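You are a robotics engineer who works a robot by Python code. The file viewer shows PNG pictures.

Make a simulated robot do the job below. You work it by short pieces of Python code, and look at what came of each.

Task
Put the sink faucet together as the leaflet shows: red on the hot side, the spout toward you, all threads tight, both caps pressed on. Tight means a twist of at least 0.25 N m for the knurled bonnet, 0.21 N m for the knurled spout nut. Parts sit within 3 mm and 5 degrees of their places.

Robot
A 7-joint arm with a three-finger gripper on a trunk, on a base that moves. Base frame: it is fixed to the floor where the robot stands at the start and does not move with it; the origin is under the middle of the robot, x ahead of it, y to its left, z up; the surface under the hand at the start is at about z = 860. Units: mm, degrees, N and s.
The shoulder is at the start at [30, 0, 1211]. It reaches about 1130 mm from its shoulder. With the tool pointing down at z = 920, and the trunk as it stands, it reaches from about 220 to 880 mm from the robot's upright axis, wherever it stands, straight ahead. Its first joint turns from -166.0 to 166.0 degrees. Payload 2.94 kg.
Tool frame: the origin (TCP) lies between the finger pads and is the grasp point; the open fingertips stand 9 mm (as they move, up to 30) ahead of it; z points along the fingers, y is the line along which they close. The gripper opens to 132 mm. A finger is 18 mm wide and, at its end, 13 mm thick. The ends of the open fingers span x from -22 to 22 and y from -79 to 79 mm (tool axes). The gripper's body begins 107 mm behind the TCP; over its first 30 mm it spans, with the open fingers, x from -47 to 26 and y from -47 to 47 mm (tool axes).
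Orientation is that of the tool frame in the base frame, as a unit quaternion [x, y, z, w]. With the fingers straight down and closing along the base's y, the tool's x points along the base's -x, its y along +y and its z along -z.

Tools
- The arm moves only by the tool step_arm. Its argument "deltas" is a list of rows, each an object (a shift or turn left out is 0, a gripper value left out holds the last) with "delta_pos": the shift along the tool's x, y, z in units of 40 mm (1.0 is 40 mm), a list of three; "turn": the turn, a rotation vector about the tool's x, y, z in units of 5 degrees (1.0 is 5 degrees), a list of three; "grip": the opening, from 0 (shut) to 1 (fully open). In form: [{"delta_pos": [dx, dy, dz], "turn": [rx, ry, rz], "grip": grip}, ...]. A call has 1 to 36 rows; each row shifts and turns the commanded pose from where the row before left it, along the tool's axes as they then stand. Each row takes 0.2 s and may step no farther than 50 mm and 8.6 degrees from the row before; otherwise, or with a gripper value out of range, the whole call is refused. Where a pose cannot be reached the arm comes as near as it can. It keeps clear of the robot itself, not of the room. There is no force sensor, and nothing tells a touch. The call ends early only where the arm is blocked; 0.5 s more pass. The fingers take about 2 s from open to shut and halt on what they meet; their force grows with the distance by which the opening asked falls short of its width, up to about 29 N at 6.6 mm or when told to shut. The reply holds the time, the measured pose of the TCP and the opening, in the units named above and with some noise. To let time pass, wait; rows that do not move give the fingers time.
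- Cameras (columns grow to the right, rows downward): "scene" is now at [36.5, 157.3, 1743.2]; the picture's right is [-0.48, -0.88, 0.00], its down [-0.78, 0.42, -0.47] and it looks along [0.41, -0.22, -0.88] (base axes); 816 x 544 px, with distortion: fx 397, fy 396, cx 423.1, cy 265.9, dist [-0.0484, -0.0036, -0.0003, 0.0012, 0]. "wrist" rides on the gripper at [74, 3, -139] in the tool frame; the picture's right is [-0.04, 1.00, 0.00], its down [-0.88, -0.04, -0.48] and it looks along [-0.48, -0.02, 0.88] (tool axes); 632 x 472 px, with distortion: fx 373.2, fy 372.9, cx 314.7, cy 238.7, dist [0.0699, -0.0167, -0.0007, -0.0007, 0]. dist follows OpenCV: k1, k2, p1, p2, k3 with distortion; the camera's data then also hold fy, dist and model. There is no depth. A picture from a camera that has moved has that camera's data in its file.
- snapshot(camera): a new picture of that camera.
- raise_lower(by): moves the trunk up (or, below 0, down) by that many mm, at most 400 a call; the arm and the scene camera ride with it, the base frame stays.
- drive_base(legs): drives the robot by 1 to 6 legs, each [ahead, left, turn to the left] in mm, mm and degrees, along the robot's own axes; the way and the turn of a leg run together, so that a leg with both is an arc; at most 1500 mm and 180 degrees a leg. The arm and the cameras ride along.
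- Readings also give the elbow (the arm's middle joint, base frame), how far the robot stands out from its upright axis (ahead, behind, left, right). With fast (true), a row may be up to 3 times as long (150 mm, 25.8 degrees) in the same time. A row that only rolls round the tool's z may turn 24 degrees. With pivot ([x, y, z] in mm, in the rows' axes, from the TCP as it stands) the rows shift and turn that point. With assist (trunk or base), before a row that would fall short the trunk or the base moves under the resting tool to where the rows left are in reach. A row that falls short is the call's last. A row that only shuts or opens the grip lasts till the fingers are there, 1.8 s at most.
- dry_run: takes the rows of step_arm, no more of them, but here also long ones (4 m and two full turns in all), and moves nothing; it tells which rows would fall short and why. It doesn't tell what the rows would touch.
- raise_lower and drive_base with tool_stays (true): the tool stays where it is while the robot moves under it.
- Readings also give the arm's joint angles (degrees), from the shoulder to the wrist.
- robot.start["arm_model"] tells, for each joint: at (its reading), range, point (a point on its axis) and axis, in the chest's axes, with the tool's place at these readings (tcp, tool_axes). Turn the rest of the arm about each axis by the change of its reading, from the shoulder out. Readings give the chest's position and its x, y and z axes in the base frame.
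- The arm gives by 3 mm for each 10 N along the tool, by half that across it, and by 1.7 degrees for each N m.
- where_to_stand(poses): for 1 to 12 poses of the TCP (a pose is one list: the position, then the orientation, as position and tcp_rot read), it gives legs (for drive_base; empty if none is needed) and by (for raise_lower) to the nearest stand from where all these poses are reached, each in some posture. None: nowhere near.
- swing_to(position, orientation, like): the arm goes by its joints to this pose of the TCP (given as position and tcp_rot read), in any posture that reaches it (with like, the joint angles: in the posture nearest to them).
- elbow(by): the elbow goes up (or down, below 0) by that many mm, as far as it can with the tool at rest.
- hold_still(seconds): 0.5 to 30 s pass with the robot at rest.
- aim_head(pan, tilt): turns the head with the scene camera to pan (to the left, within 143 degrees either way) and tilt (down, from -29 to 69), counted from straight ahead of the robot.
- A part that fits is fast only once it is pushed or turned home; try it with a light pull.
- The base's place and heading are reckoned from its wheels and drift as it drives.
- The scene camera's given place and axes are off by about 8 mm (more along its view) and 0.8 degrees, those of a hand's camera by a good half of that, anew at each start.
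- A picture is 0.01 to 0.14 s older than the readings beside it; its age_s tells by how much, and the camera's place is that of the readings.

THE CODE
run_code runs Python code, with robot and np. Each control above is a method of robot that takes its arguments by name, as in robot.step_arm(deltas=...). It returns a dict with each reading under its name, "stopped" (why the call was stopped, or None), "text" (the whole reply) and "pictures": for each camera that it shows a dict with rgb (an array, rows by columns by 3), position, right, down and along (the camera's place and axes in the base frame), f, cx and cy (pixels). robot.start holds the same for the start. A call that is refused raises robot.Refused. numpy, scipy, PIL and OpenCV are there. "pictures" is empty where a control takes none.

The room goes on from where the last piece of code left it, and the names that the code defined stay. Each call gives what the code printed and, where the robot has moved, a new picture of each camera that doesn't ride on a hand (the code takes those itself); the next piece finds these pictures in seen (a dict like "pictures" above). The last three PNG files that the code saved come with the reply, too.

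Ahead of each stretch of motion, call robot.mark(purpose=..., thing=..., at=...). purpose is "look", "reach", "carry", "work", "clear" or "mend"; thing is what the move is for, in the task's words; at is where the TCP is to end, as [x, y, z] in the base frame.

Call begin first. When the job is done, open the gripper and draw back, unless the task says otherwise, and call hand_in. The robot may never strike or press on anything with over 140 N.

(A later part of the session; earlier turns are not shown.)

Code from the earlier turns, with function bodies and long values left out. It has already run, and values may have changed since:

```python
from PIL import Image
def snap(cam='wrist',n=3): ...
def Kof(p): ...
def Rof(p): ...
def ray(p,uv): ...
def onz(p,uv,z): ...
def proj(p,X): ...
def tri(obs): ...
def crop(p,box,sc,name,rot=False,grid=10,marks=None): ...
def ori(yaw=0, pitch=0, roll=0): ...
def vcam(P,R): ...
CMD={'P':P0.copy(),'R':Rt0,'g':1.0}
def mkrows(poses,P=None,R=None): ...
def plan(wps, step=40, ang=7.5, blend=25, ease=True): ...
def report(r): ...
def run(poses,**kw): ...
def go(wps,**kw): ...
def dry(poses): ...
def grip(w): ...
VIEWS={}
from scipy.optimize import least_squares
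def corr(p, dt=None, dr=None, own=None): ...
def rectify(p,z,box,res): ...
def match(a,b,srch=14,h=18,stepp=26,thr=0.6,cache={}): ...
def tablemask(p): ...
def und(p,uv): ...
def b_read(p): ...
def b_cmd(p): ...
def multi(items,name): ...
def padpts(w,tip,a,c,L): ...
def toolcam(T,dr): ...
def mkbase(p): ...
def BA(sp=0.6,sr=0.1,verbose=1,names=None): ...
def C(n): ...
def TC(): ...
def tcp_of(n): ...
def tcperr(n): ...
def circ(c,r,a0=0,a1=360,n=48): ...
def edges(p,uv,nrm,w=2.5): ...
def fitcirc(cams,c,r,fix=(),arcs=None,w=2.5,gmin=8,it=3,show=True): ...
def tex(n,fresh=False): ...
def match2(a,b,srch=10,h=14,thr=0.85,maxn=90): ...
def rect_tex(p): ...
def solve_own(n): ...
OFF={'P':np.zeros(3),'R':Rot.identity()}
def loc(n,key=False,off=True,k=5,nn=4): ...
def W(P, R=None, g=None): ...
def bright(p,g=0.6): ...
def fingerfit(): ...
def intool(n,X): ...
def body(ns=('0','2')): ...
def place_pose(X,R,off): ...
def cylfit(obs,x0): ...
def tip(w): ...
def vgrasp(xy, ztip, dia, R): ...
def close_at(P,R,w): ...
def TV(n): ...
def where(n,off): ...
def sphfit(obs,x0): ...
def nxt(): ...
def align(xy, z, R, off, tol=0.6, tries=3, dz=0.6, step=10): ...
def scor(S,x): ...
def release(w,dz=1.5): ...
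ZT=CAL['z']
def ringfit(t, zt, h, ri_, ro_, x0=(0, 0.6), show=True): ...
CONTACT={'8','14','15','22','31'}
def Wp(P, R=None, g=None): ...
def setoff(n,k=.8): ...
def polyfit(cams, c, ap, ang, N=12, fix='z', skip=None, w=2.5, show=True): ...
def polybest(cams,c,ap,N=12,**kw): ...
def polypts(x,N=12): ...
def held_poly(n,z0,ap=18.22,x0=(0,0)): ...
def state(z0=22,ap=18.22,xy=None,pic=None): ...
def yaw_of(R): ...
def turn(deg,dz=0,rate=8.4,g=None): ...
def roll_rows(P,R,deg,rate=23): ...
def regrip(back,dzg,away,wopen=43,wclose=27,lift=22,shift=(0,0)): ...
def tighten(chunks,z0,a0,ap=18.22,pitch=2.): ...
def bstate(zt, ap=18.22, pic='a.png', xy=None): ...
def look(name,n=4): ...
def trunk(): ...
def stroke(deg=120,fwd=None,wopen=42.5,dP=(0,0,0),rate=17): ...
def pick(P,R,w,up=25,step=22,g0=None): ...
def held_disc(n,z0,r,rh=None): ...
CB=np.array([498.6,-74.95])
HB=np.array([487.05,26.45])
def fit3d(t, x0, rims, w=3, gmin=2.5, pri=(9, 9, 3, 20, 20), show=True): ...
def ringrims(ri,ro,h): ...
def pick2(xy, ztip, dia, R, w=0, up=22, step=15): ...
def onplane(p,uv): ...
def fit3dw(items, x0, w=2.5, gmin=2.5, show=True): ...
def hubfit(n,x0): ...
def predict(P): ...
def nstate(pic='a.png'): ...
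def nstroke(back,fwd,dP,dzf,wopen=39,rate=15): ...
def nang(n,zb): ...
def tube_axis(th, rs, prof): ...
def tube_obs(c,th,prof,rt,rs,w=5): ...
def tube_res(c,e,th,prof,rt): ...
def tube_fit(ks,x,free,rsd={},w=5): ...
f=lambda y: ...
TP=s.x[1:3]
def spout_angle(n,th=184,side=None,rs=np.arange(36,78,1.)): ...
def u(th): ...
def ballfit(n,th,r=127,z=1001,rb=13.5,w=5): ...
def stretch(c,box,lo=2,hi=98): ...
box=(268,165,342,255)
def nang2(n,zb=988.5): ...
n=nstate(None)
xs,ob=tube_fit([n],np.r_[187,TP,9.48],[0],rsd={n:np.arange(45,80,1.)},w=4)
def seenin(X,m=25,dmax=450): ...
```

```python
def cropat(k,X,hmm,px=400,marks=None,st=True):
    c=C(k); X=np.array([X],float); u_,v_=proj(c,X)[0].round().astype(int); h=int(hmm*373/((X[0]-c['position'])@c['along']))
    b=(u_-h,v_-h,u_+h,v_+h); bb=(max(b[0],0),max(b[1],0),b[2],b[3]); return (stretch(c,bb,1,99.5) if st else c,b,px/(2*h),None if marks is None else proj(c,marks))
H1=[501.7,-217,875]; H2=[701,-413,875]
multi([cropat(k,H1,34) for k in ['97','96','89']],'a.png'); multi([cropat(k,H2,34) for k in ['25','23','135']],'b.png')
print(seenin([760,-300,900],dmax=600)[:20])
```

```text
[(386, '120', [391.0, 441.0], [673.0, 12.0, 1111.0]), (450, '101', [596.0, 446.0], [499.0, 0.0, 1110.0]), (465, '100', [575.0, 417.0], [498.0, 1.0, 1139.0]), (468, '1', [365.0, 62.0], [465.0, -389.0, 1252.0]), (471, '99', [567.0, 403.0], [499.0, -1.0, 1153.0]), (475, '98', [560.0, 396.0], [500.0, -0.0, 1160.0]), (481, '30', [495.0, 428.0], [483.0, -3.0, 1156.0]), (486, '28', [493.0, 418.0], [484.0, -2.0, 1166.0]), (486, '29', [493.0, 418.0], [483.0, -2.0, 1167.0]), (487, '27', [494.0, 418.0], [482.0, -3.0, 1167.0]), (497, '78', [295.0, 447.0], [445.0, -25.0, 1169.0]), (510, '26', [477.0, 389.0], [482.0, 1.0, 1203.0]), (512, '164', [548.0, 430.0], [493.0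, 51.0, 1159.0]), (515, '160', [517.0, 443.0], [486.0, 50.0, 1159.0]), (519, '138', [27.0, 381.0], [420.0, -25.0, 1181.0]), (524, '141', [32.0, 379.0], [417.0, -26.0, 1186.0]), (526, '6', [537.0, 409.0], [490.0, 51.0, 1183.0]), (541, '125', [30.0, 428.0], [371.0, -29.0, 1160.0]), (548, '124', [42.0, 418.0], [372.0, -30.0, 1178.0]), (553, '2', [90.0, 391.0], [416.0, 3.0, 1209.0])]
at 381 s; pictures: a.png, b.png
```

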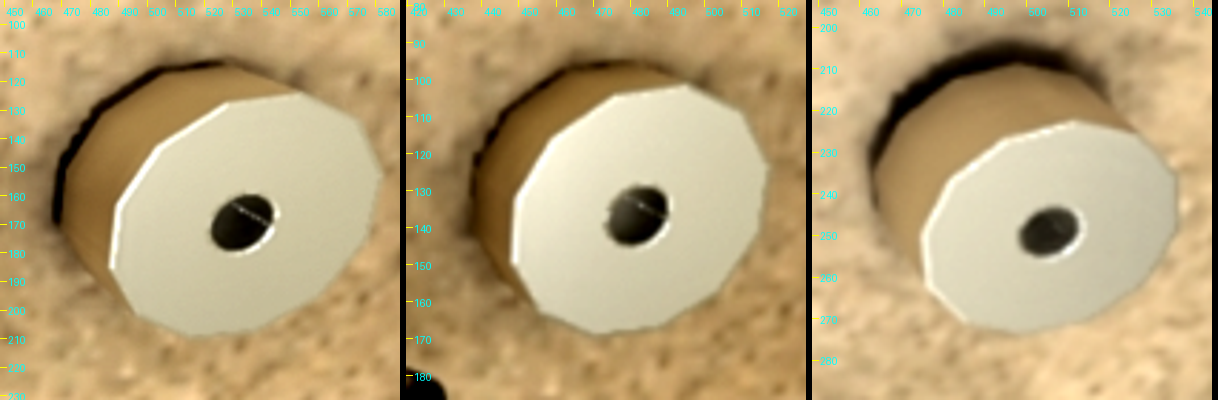

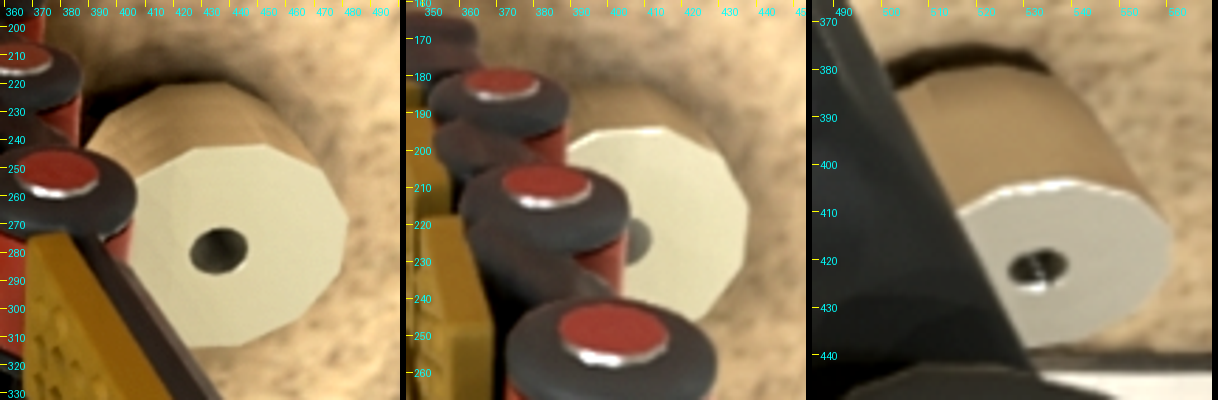

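```python
cams=[C(k) for k in ['97','96','89','92','94','151']]
h1=fitcirc(cams,[501.7,-217,886.5],4.5,w=3,gmin=4)
p1=polybest(cams,h1[:3],18.5,fix='')
print(tri([(C('25'),(436,279.5)),(C('135'),(533,421.7)),(C('23'),(405.5,224))]))
X2=tri([(C('25'),(436,279.5)),(C('135'),(533,421.7))])[0]
h2=fitcirc([C('25'),C('24'),C('135')],X2,4.5,w=3,gmin=4)
p2=polybest([C('25'),C('24')],h2[:3],p1[3],fix='xyz')
multi([cropat('97',H1,34,marks=polypts(p1)),cropat('25',H2,34,marks=polypts(p2))],'a.png')
c=C('23'); Image.fromarray(c['rgb']).rotate(180).resize((1264,944),Image.BICUBIC).save('b.png')
c=C('1'); Image.fromarray(c['rgb']).resize((1264,944),Image.BICUBIC).save('c.png')
```

```text
circle [ 502.38 -216.93  886.38    4.43] n [60, 60, 60, 60, 60, 60] med 0.12
poly [ 502.23 -216.83  886.09   19.11    9.98] 0.9
(array([ 702.05, -414.54,  886.15]), [array([ 1. , -0.5]), array([-0.1,  0.2]), array([-0.9,  0.2])])
circle [ 701.72 -414.83  886.5     4.45] n [60, 57, 60] med 0.11
poly [ 701.72 -414.83  886.5    19.33   18.92] 0.51
at 381 s; pictures: a.png, b.png, c.png
```

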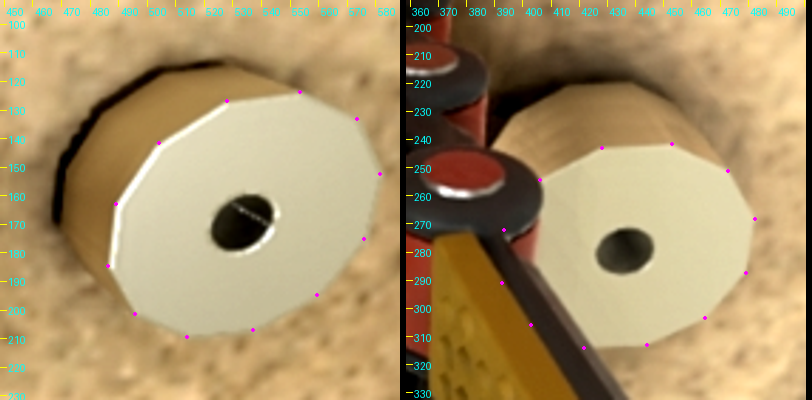

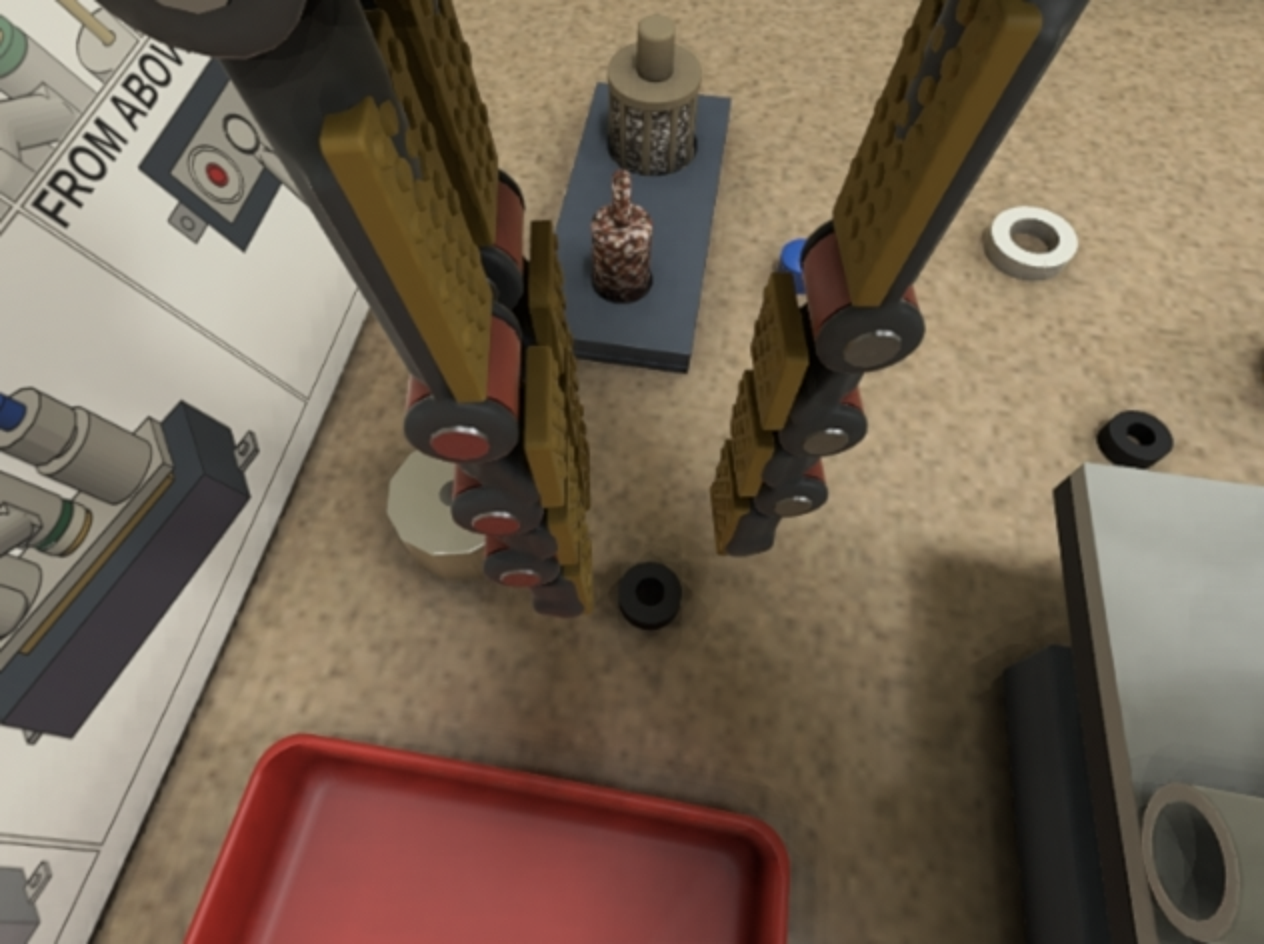

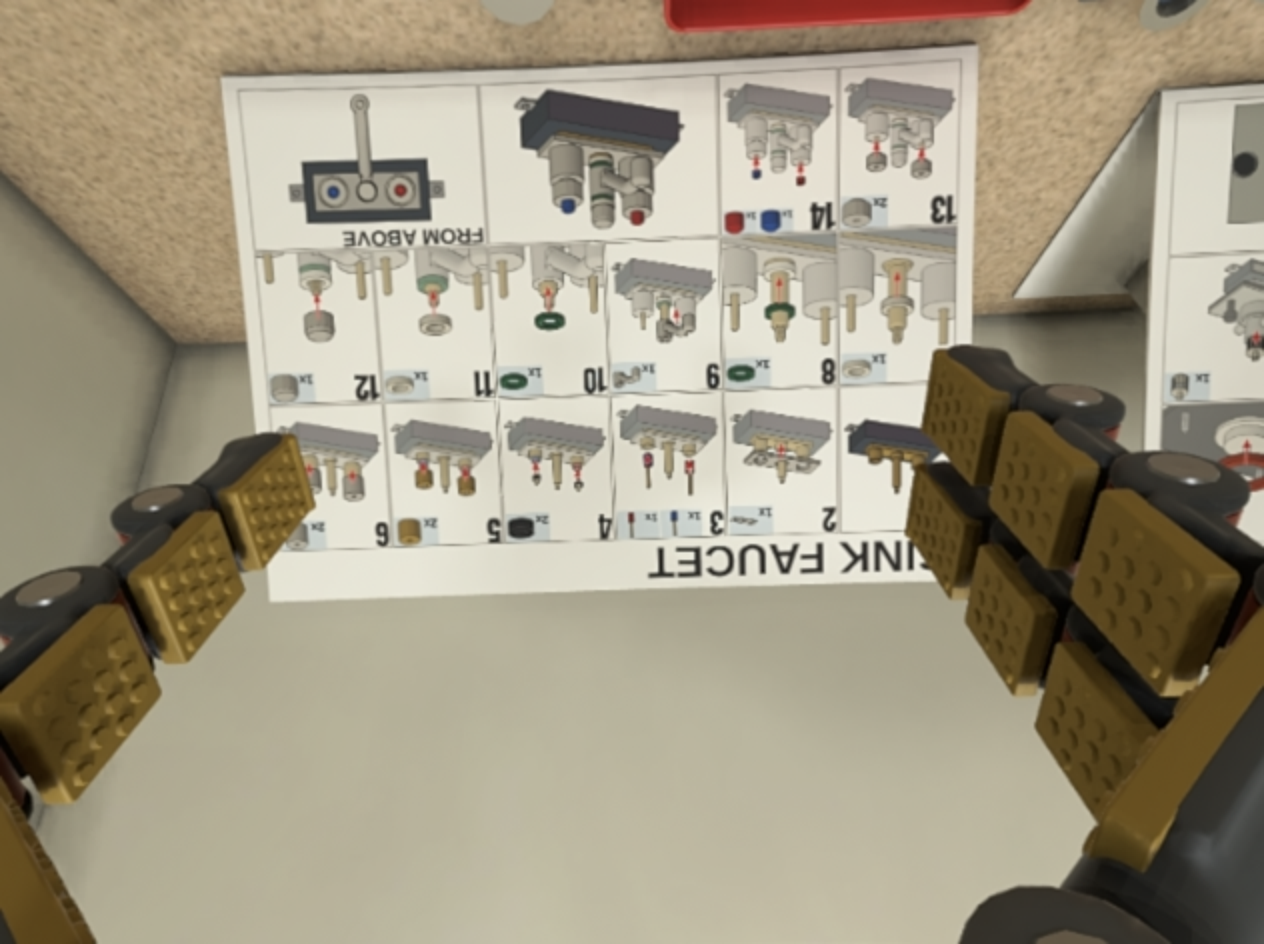

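```python
robot.mark(purpose='clear',thing='spout nut',at=[493.,-24.,1058.])
grip(39); P0=CMD['P'].copy()
go([(P0+[0,0,38],ori(-122),None)],step=20)
n=nxt(); loc(n); vB=n; nang2(n)
HXY1=np.array([502.35,-216.9]); Rh=ori(-80)
Pg=vgrasp(HXY1,ZT+5,38.4,Rh); Pg[:2]=HXY1
robot.mark(purpose='reach',thing='handle',at=[float(v) for v in Pg])
go([(P0+[4,-90,46],ori(-100),53),Wp([Pg[0],Pg[1]+8,1020],ori(-82),53),Wp(Pg+[0,0,42],Rh,53)],step=36,blend=45)
n=nxt(); loc(n)
x=fitcirc([C(n)],[*HXY1,886.4],4.45,fix='z',w=3,gmin=2)
b=(250,130,360,250)
multi([(stretch(C(vB),b),b,5),(C(n),(200,80,420,300),2.7,proj(C(n),circ(x[:3],x[3],0,360,16)))],'a.png')
```

```text
t 382.3 pos [ 492.6  -24.9 1021.7] err [ 0.8 -2.3  5.4] rerr [-0.06, -0.15, -0.22] w 39.2 J [3.2, 0.9, 35.5, 105.5, 0.2, 37.7, 127.5]  
t 383.4 pos [ 492.2  -24.3 1060.2] err [ 0.4 -1.7  5.9] rerr [0.0, 0.0, -0.51] w 39.2 J [3.2, -1.5, 33.1, 105.6, 0.0, 42.5, 119.3]  
view 167 fit (308, np.float64(0.29)) own [-0.19  0.1  -0.47 -0.08 -0.12  0.06] TCP [ 492.48  -24.98 1059.4 ] tcp-cmd [ 0.68 -2.38  5.1 ] [-0.08 -0.15 -0.43]
poly [494.08 -23.35 988.5   14.45  10.69] 0.64
   nut angle 10.7 in pads -13.1
t 386.6 pos [ 500.9 -215.3  937.6] err [-1.24 -0.76  5.37] rerr [0.1, -0.24, -0.51] w 53.2 J [24.8, 14.1, 37.8, 95.7, 0.4, 31.9, 55.3]  
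view 168 fit (312, np.float64(0.41)) own [ 0.1  -0.63 -0.75 -0.03 -0.04  0.01] TCP [ 501.41 -216.03  936.82] tcp-cmd [-0.74 -1.5   4.59] [ 0.05 -0.24 -0.48]
circle [ 502.43 -216.94  886.4     4.55] n [59] med 0.07
at 387 s; pictures: scene, a.png
```

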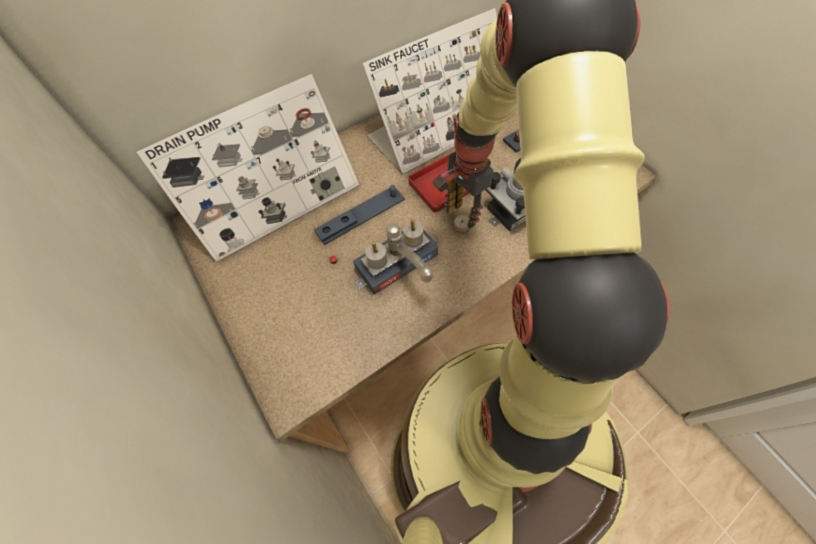

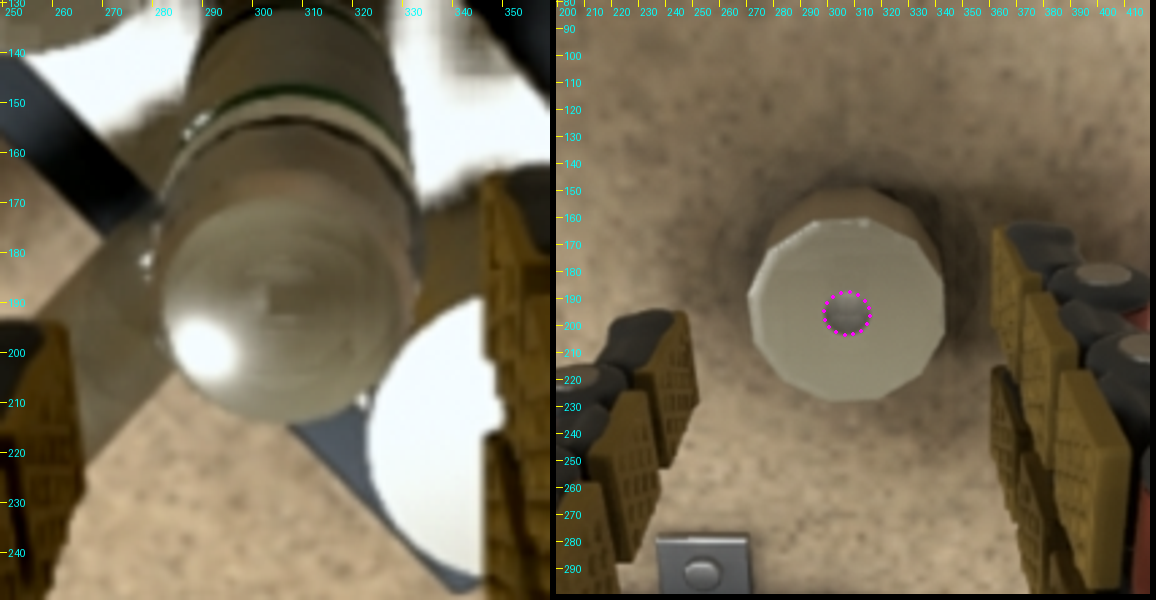

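```python
setoff(n,1); HXY1=np.array([502.4,-216.9]); ng=pick2(HXY1,ZT+5,38.4,Rh)
offH=intool(ng,[*HXY1,ZT]); print('off',offH)
def held_handle(n,zt):
    t=TV(n); x=fitcirc([t],[0,0.2,zt],4.5,fix='z',w=3,gmin=2); hp=polybest([t],x[:3],19.2,fix='r',skip=lambda a: 60<abs(a)<120); return x,hp
x,hp=held_handle(ng,offH[2]-27.5)
crop(bright(C(ng),.8),(220,130,400,310),5,'a.png',marks=proj(TV(ng),np.r_[circ(x[:3],x[3],0,360,16),polypts(hp)]))
```

```text
t 387.8 pos [ 501.6 -214.9  895.8] err [-1.33  0.54  5.28] rerr [0.26, -0.13, -0.17] w 53.2 J [24.8, 18.0, 39.6, 93.9, 0.5, 28.1, 54.8]  
view 169 fit (339, np.float64(0.4)) own [ 0.05 -0.27 -0.78 -0.11 -0.06 -0.05] TCP [ 502.42 -215.78  895.39] tcp-cmd [-0.51 -0.34  4.87] [ 0.14 -0.25 -0.14]
   to go [-0.22 -1.16 -0.99]
t 389.3 pos [ 503.5 -216.6  894.5] err [ 0.81 -0.09  4.93] rerr [0.28, 0.03, -0.06] w 38.5 J [24.9, 18.3, 39.5, 93.6, 0.6, 28.5, 54.6]  
view 170 fit (348, np.float64(0.41)) own [-0.8  -0.61  0.26  0.   -0.1   0.01] TCP [ 502.97 -216.92  895.24] tcp-cmd [ 0.28 -0.41  5.67] [ 0.33 -0.06 -0.07]
off [-0.06 -0.58 36.32]
circle [0.11 0.18 8.82 4.53] n [60] med 0.08
poly [ 0.71  0.25  7.48 19.2   0.16] 0.19
at 389 s; pictures: scene, a.png
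```

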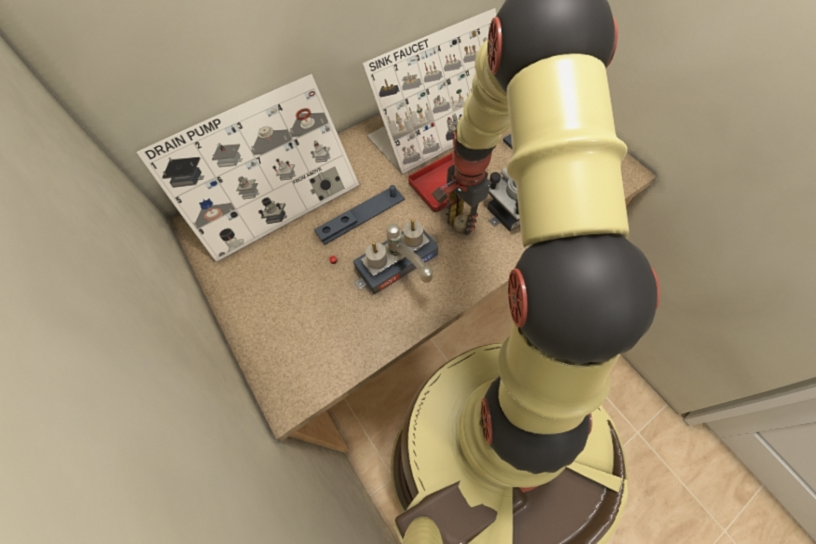

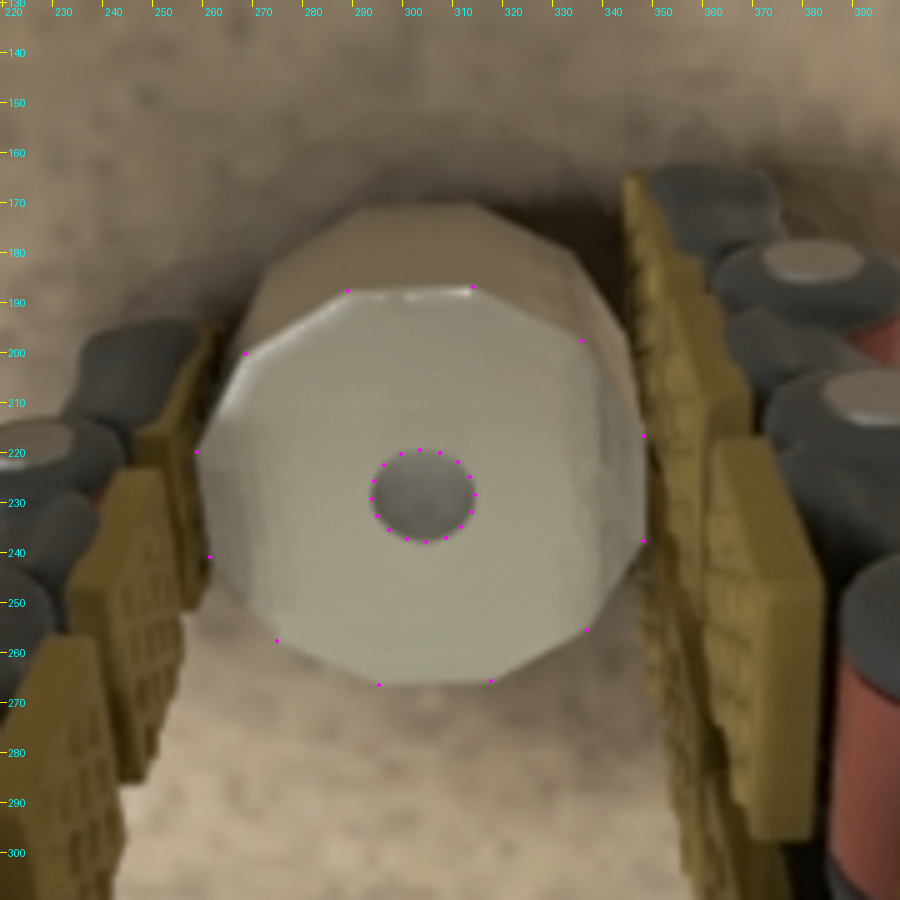

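```python
for nm,xy in (('cold',CB),('hot',HB)):
    ks=[a[1] for a in seenin([*xy,996.3],dmax=260) if int(a[1])>=138]
    print(nm,ks)
def stemfit(ks,xy,zr=(972,992),r=3.8):
    # side edges of the stem; axis = xy at z=992 plus a lean
    x=np.array([xy[0],xy[1],0,0,r])
    for it in range(3):
        ob=[]
        for k in ks:
            c=C(k); zs=np.linspace(*zr,14); A=np.c_[x[0]+x[2]*(zs-992),x[1]+x[3]*(zs-992),zs]; v=A-c['position']; nn=np.cross(v,[0,0,1]); nn/=np.linalg.norm(nn,axis=1)[:,None]
            for s in (1,-1):
                uv=proj(c,A+s*x[4]*nn); nr=proj(c,A+s*(x[4]+.1)*nn)-uv; nr/=np.linalg.norm(nr,axis=1)[:,None]; e,g=edges(c,uv,nr,2.5 if it==0 else 1.5)
                if (g>5).sum()>3: ob.append((c,ray(c,e[g>5])))
        def f(y):
            d=np.array([y[2],y[3],1]); o=[]
            for c,rr in ob:
                nn=np.cross(rr,d); nn/=np.linalg.norm(nn,axis=1)[:,None]; o.append(np.abs(nn@(np.array([y[0],y[1],992])-c['position']))-y[4])
            return np.r_[np.concatenate(o),y[2:4]*5]
        s=least_squares(f,x,loss='cauchy',f_scale=.15); x=s.x
    print('stem',x.round(3),np.median(abs(s.fun)).round(2)); return x
multi([cropat(k,[*CB,985],28,px=280,st=False) for k in ['139','140','141','145','152']],'a.png')
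multi([cropat(k,[*HB,985],28,px=280,st=False) for k in ['139','140','149','154','158']],'b.png')
SC=stemfit(['139','140','141','145','146','152','160','156','161'],CB)
SH=stemfit(['139','140','149','150','154','158','153','166','151'],HB)
```

```text
cold ['147', '148', '140', '146', '162', '151', '157', '145', '154', '139', '150', '149', '166', '153', '158', '165', '152', '159', '163', '138', '160', '164', '141', '167', '156', '161', '155']
hot ['152', '160', '164', '159', '163', '153', '165', '158', '166', '140', '149', '150', '154', '151', '157', '162', '139', '147', '148', '138', '146', '167', '141', '145', '155', '156', '161']
stem [498.78 -74.18   0.    -0.     3.89] 0.05
stem [486.81  26.74  -0.01  -0.     3.89] 0.06
at 389 s; pictures: a.png, b.png
```

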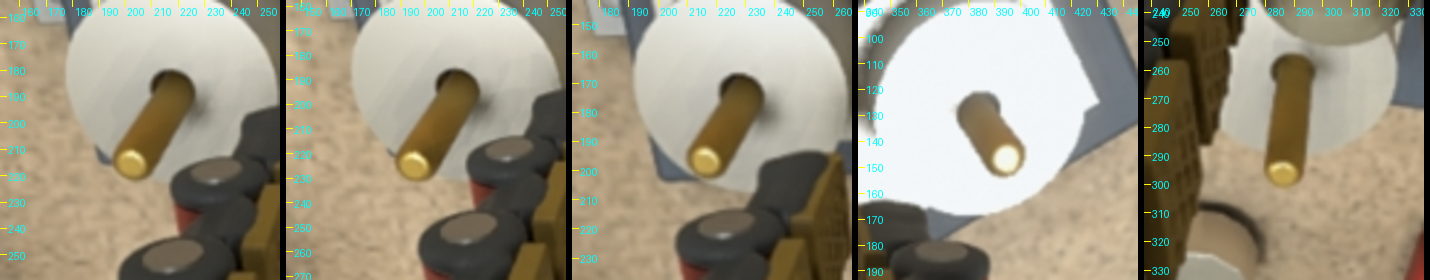

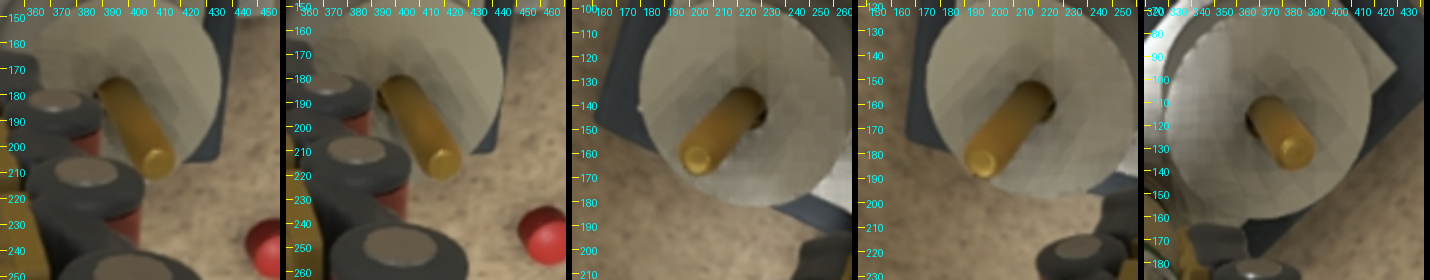

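```python
offH=np.array([.11,.2,36.32]); Rq=ori(-83.44); SCx=SC[:2].copy(); SHx=SH[:2].copy()
Pt=place_pose([*SCx,1001],Rq,offH)
robot.mark(purpose='carry',thing='handle',at=[float(v) for v in place_pose([*SCx,959],Rq,offH)])
P0=CMD['P'].copy()
pl=plan([(P0+[0,0,6],None,None)],step=6,ease=False)
sv=dict(CMD); CMD['P']=pl[-1][0]
pl+=plan([(P0+[0,8,120],None,None),Wp([Pt[0]+1,Pt[1]-70,1058],Rq),Wp([Pt[0],Pt[1]-6,1058],Rq),Wp(Pt,Rq)],step=32,blend=35)
CMD.update(sv)
for p in pl: print(p[0])
run(pl); n=nxt(); loc(n)
x,hp=held_handle(n,8.82); offH[:2]=x[:2]; print(where(n,offH))
crop(C(n),(150,60,480,380),3,'a.png')
```

```text
[ 502.69 -216.51  895.57]
[ 502.69 -215.43  911.  ]
[ 502.69 -213.26  941.85]
[ 502.69 -211.1   972.7 ]
[ 502.44 -204.37 1000.89]
[ 501.61 -187.25 1023.03]
[ 500.34 -162.02 1040.29]
[ 499.31 -134.35 1050.95]
[ 498.65 -104.04 1052.91]
[ 498.19  -77.78 1046.66]
[ 498.17  -73.26 1032.12]
t 392.5 pos [ 497.4  -75.1 1037.9] err [-0.77 -1.84  5.78] rerr [-0.07, -0.25, -0.4] w 38.5 J [9.2, 1.1, 34.3, 104.1, 0.1, 40.1, 74.6]  
view 171 fit (284, np.float64(0.28)) own [-0.04  0.79 -0.8  -0.01  0.01  0.01] TCP [ 497.4   -74.32 1036.9 ] tcp-cmd [-0.77 -1.06  4.78] [-0.07 -0.19 -0.41]
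circle [0.11 0.18 8.82 4.49] n [60] med 0.06
poly [ 0.41  0.39  7.7  19.2   0.04] 0.56
[ 497.69  -74.24 1000.58]
at 393 s; pictures: scene, a.png
```

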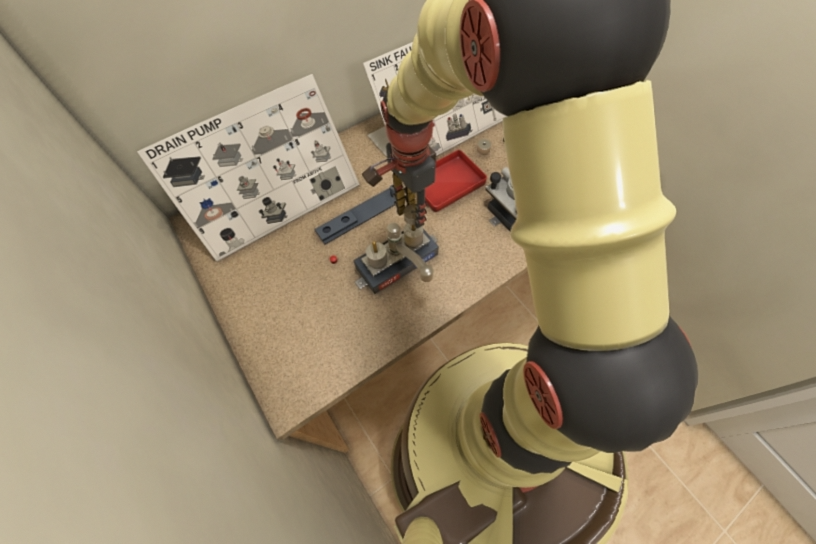

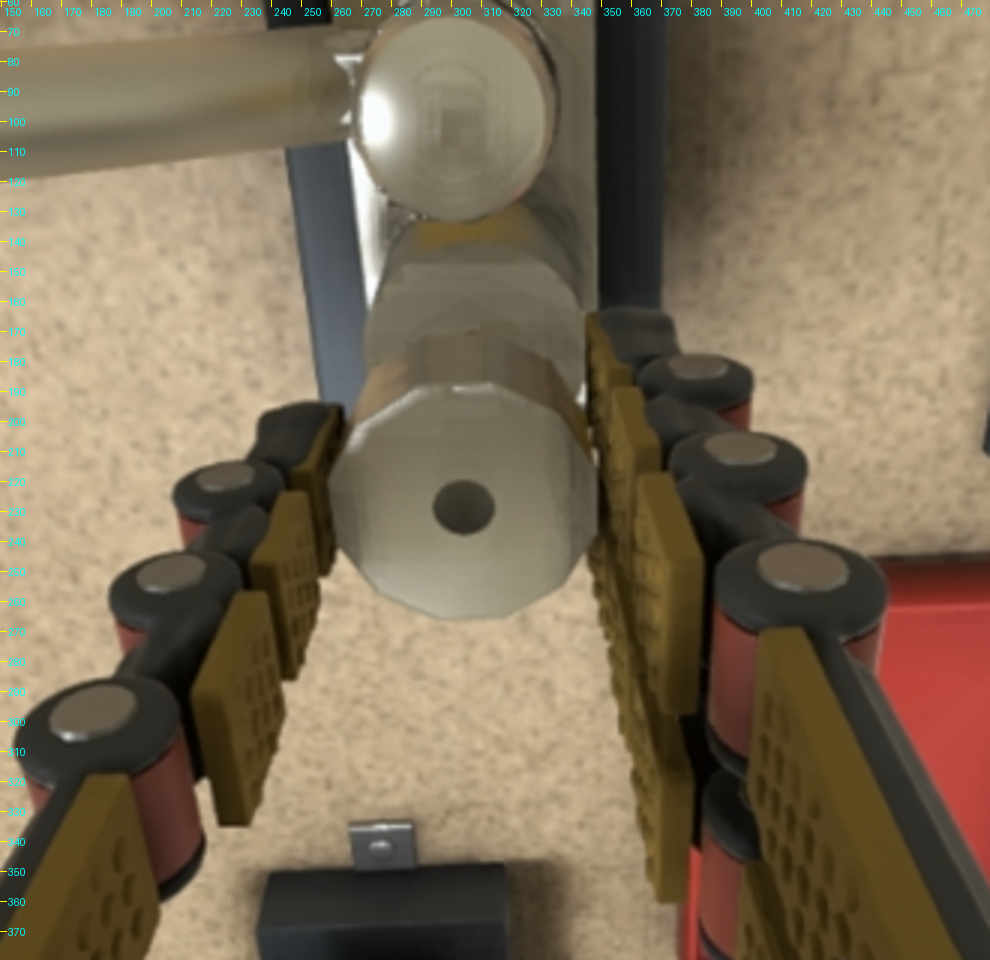

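```python
setoff(n,.9)
go([W(place_pose([*SCx,998],Rq,offH),Rq),W(place_pose([*SCx,991],Rq,offH),Rq)],step=3.5)
n=nxt(); CONTACT.add(n); loc(n,off=False); x,hp=held_handle(n,8.82); print(where(n,offH),where(n,offH)[:2]-SCx)
crop(C(n),(150,60,480,380),3,'a.png')
```

```text
t 393.6 pos [ 498.7  -75.5 1028.1] err [-0.61 -2.25  5.59] rerr [0.06, 0.03, -0.61] w 38.5 J [9.2, 2.1, 34.7, 103.6, 0.1, 39.4, 74.6]  
view 172 fit (277, np.float64(0.27)) own [-0.12  0.19 -0.19 -0.02 -0.06 -0.01] TCP [ 499.14  -74.74 1028.12] tcp-cmd [-0.17 -1.5   5.61] [-0.03 -0.09 -0.53]
circle [0.1  0.16 8.82 4.49] n [60] med 0.06
poly [ 0.44  0.31  7.89 19.2   0.32] 0.69
[499.33 -74.62 991.8 ] [ 0.54 -0.44]
at 394 s; pictures: scene, a.png
```

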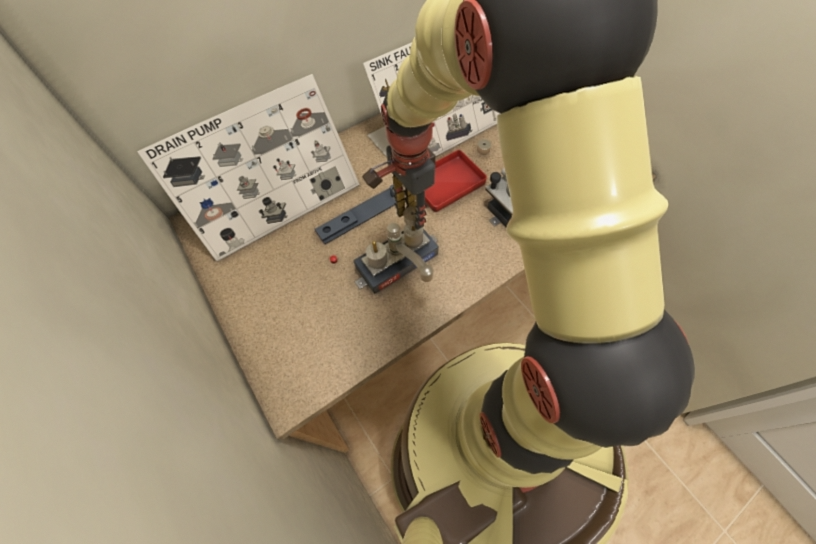

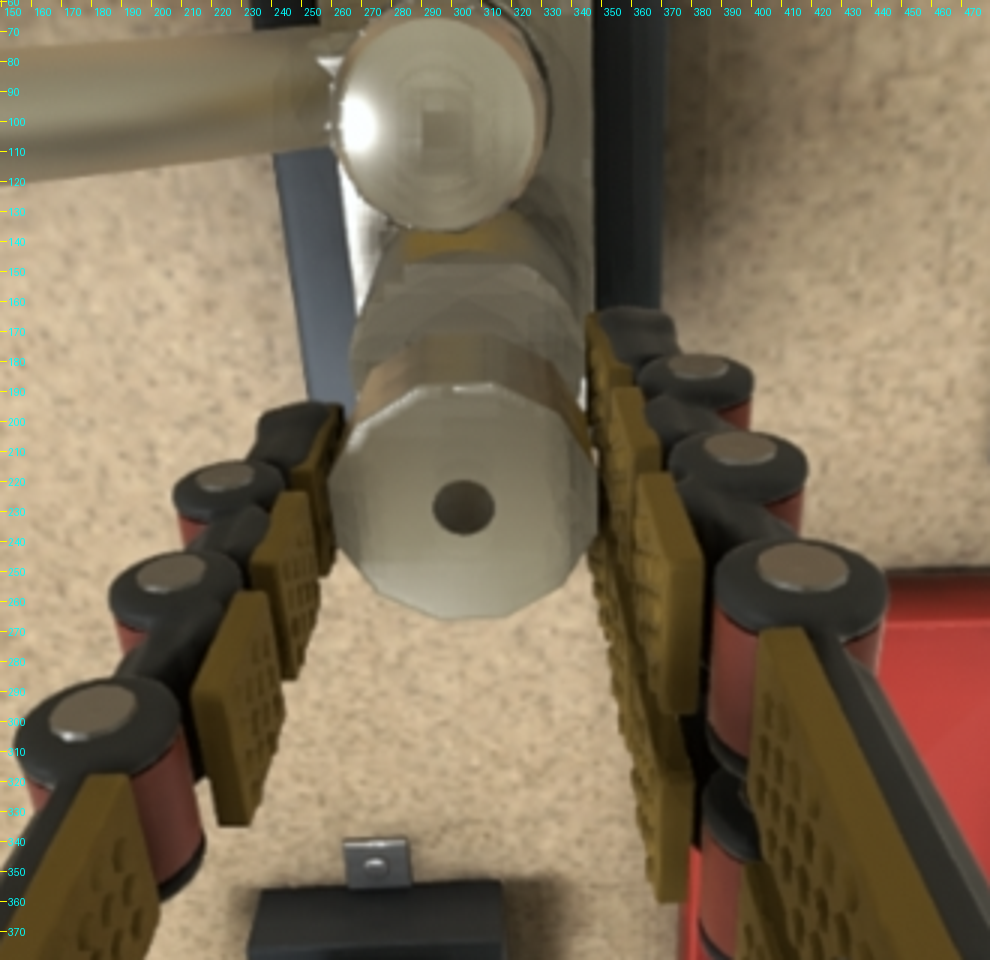

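```python
OFF['P']=np.array([-.3,-1.4,5.2])
go([W(place_pose([*SCx,964],Rq,offH),Rq),W(place_pose([*SCx,957.6],Rq,offH),Rq)],step=8)
n=nxt(); CONTACT.add(n); loc(n,off=False); x,hp=held_handle(n,8.82); print(where(n,offH),where(n,offH)[:2]-SCx)
crop(C(n),(150,60,480,380),3,'a.png')
```

```text
t 395.0 pos [498.7 -73.4 995.2] err [-0.22 -0.49  6.48] rerr [-0.02, -0.06, -0.52] w 38.5 J [9.2, 4.4, 36.7, 103.3, 0.1, 35.3, 74.6]  
view 173 fit (284, np.float64(0.3)) own [ 0.6  -0.76 -0.57 -0.   -0.07 -0.02] TCP [499.02 -74.72 994.86] tcp-cmd [ 0.11 -1.81  6.14] [-0.07 -0.21 -0.51]
circle [-0.03  0.12  8.82  4.58] n [50] med 0.11
poly [ 0.6   0.3   7.58 19.2  29.76] 0.49
[499.29 -74.63 958.54] [ 0.51 -0.45]
at 395 s; pictures: scene, a.png
```

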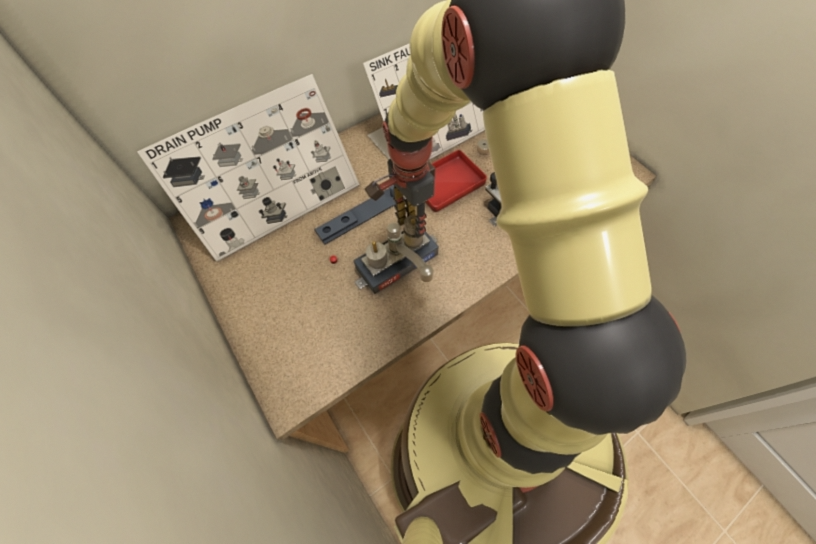

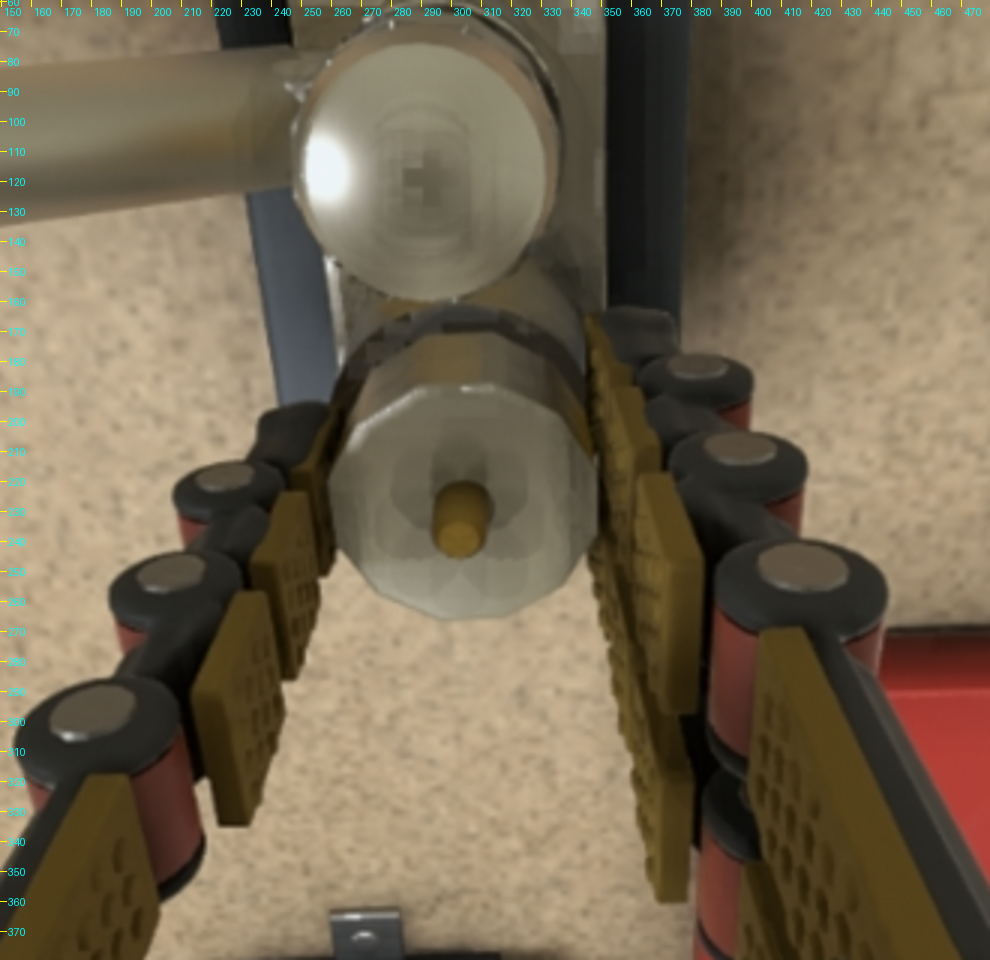

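```python
run([(CMD['P']+[0,0,-2.2],CMD['R'],None)])
n=nxt(); CONTACT.add(n); loc(n,off=False); print(where(n,offH))
c=C('23')
def rp(x,y): return (632-x/2-.5,472-y/2-.5)
for p in [(75,944),(200,700),(300,450),(365,320)]: print('leaflet foot',onz(c,np.array([rp(*p)]),ZT))
for p in [(290,735),(770,815)]: print('tray rim',onz(c,np.array([rp(*p)]),ZT+25))
for p in [(690,370),(580,360)]: print('rack',onz(c,np.array([rp(*p)]),ZT))
c=C('1'); A=tri([(C('1'),(180,52)),(C('23'),rp(150,165))]) if 0 else None
print(tri([(C('1'),(200,95)),(C('23'),rp(217,174))]))
```

```text
t 395.5 pos [498.7 -73.4 995.2] err [-0.22 -0.49  8.68] rerr [-0.02, -0.06, -0.52] w 38.5 J [9.2, 4.6, 36.7, 103.0, 0.1, 35.4, 74.5]  
view 174 fit (273, np.float64(0.3)) own [ 0.62 -0.89 -0.57  0.03 -0.05 -0.02] TCP [499.05 -74.75 994.83] tcp-cmd [ 0.13 -1.84  8.31] [-0.02 -0.17 -0.5 ]
[499.29 -74.62 958.51]
leaflet foot [[ 753.36 -285.25  858.92]]
leaflet foot [[ 756.39 -344.24  858.92]]
leaflet foot [[ 769.04 -426.87  858.92]]
leaflet foot [[ 772.42 -485.12  858.92]]
tray rim [[ 716.19 -341.29  883.92]]
tray rim [[ 595.33 -355.98  883.92]]
rack [[ 647.74 -497.69  858.92]]
rack [[ 688.43 -490.57  858.92]]
(array([ 800.39, -484.2 ,  919.48]), [array([0. , 0.1]), array([-0.1, -0.1])])
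at 396 s; pictures: scene
```

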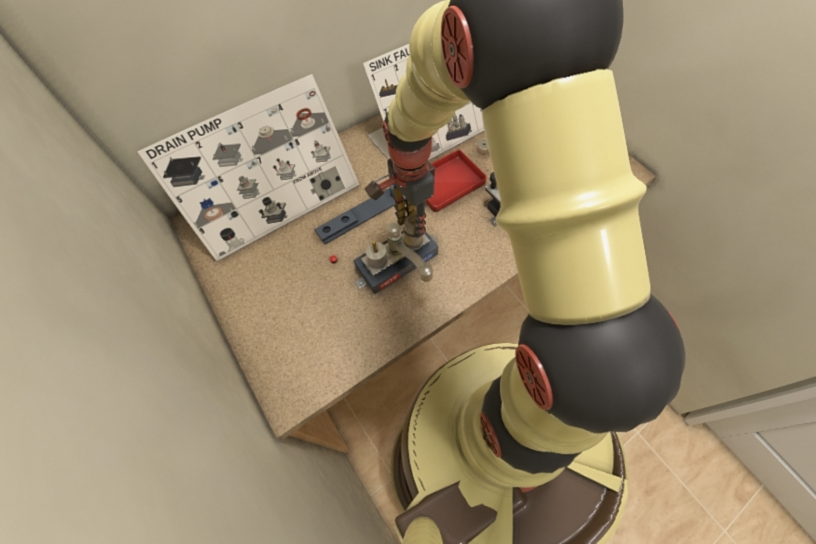

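```python
robot.mark(purpose='clear',thing='handle',at=[499.,-74.5,1045.])
P0=CMD['P']+[0,0,3.4]
run([(P0,CMD['R'],None),(P0,CMD['R'],53/132)])
go([(P0+[0,0,48],None,None)],step=24)
n=nxt(); loc(n); vC=n
HXY2=np.array([701.7,-414.8]); Rh=ori(-71.1)
Pg=vgrasp(HXY2,ZT+5,38.4,Rh)
robot.mark(purpose='reach',thing='handle',at=[float(v) for v in Pg])
pl=plan([(P0+[45,-55,52],None,None),Wp([Pg[0]-18,Pg[1]+35,1010],Rh),Wp(Pg+[0,0,42],Rh)],step=40,blend=50)
dry(pl); run(pl)
n=nxt(); loc(n)
x=fitcirc([C(n)],[*HXY2,886.4],4.45,fix='z',w=4,gmin=2); hp=polybest([C(n)],x[:3],19.2,fix='z')
multi([(C(vC),(200,60,420,280),2.7),(C(n),(200,80,420,300),2.7,proj(C(n),circ(x[:3],x[3],0,360,16)))],'a.png')
```

```text
t 396.5 pos [498.6 -73.5 994.8] err [-0.32 -0.59  4.88] rerr [0.06, 0.03, -0.52] w 52.8 J [9.2, 4.4, 36.7, 103.3, 0.1, 35.4, 74.5]  
t 397.8 pos [ 500.5  -74.4 1043.1] err [ 1.58 -1.49  5.18] rerr [0.06, 0.03, -0.52] w 52.8 J [9.2, 1.1, 33.8, 103.7, 0.1, 41.2, 74.6]  
view 175 fit (300, np.float64(0.26)) own [-0.28 -0.24 -0.01 -0.05 -0.06  0.01] TCP [ 499.62  -74.91 1042.99] tcp-cmd [ 0.7  -2.    5.07] [-0.02 -0.09 -0.5 ]
every row is in reach
t 401.6 pos [ 701.  -414.5  938.4] err [ 0.41 -2.53  5.79] rerr [0.17, -0.55, -0.26] w 52.8 J [32.0, 52.6, 17.5, 50.2, 0.5, 58.9, 39.3]  
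view 176 fit (360, np.float64(0.55)) own [ 0.21 -0.38 -0.21  0.03  0.08 -0.19] TCP [ 700.85 -415.26  938.51] tcp-cmd [ 0.26 -3.29  5.89] [ 0.21 -0.45 -0.48]
circle [ 701.73 -414.86  886.4     4.49] n [60] med 0.05
poly [ 701.71 -414.89  886.4    19.41   18.83] 0.13
at 402 s; pictures: scene, a.png
```

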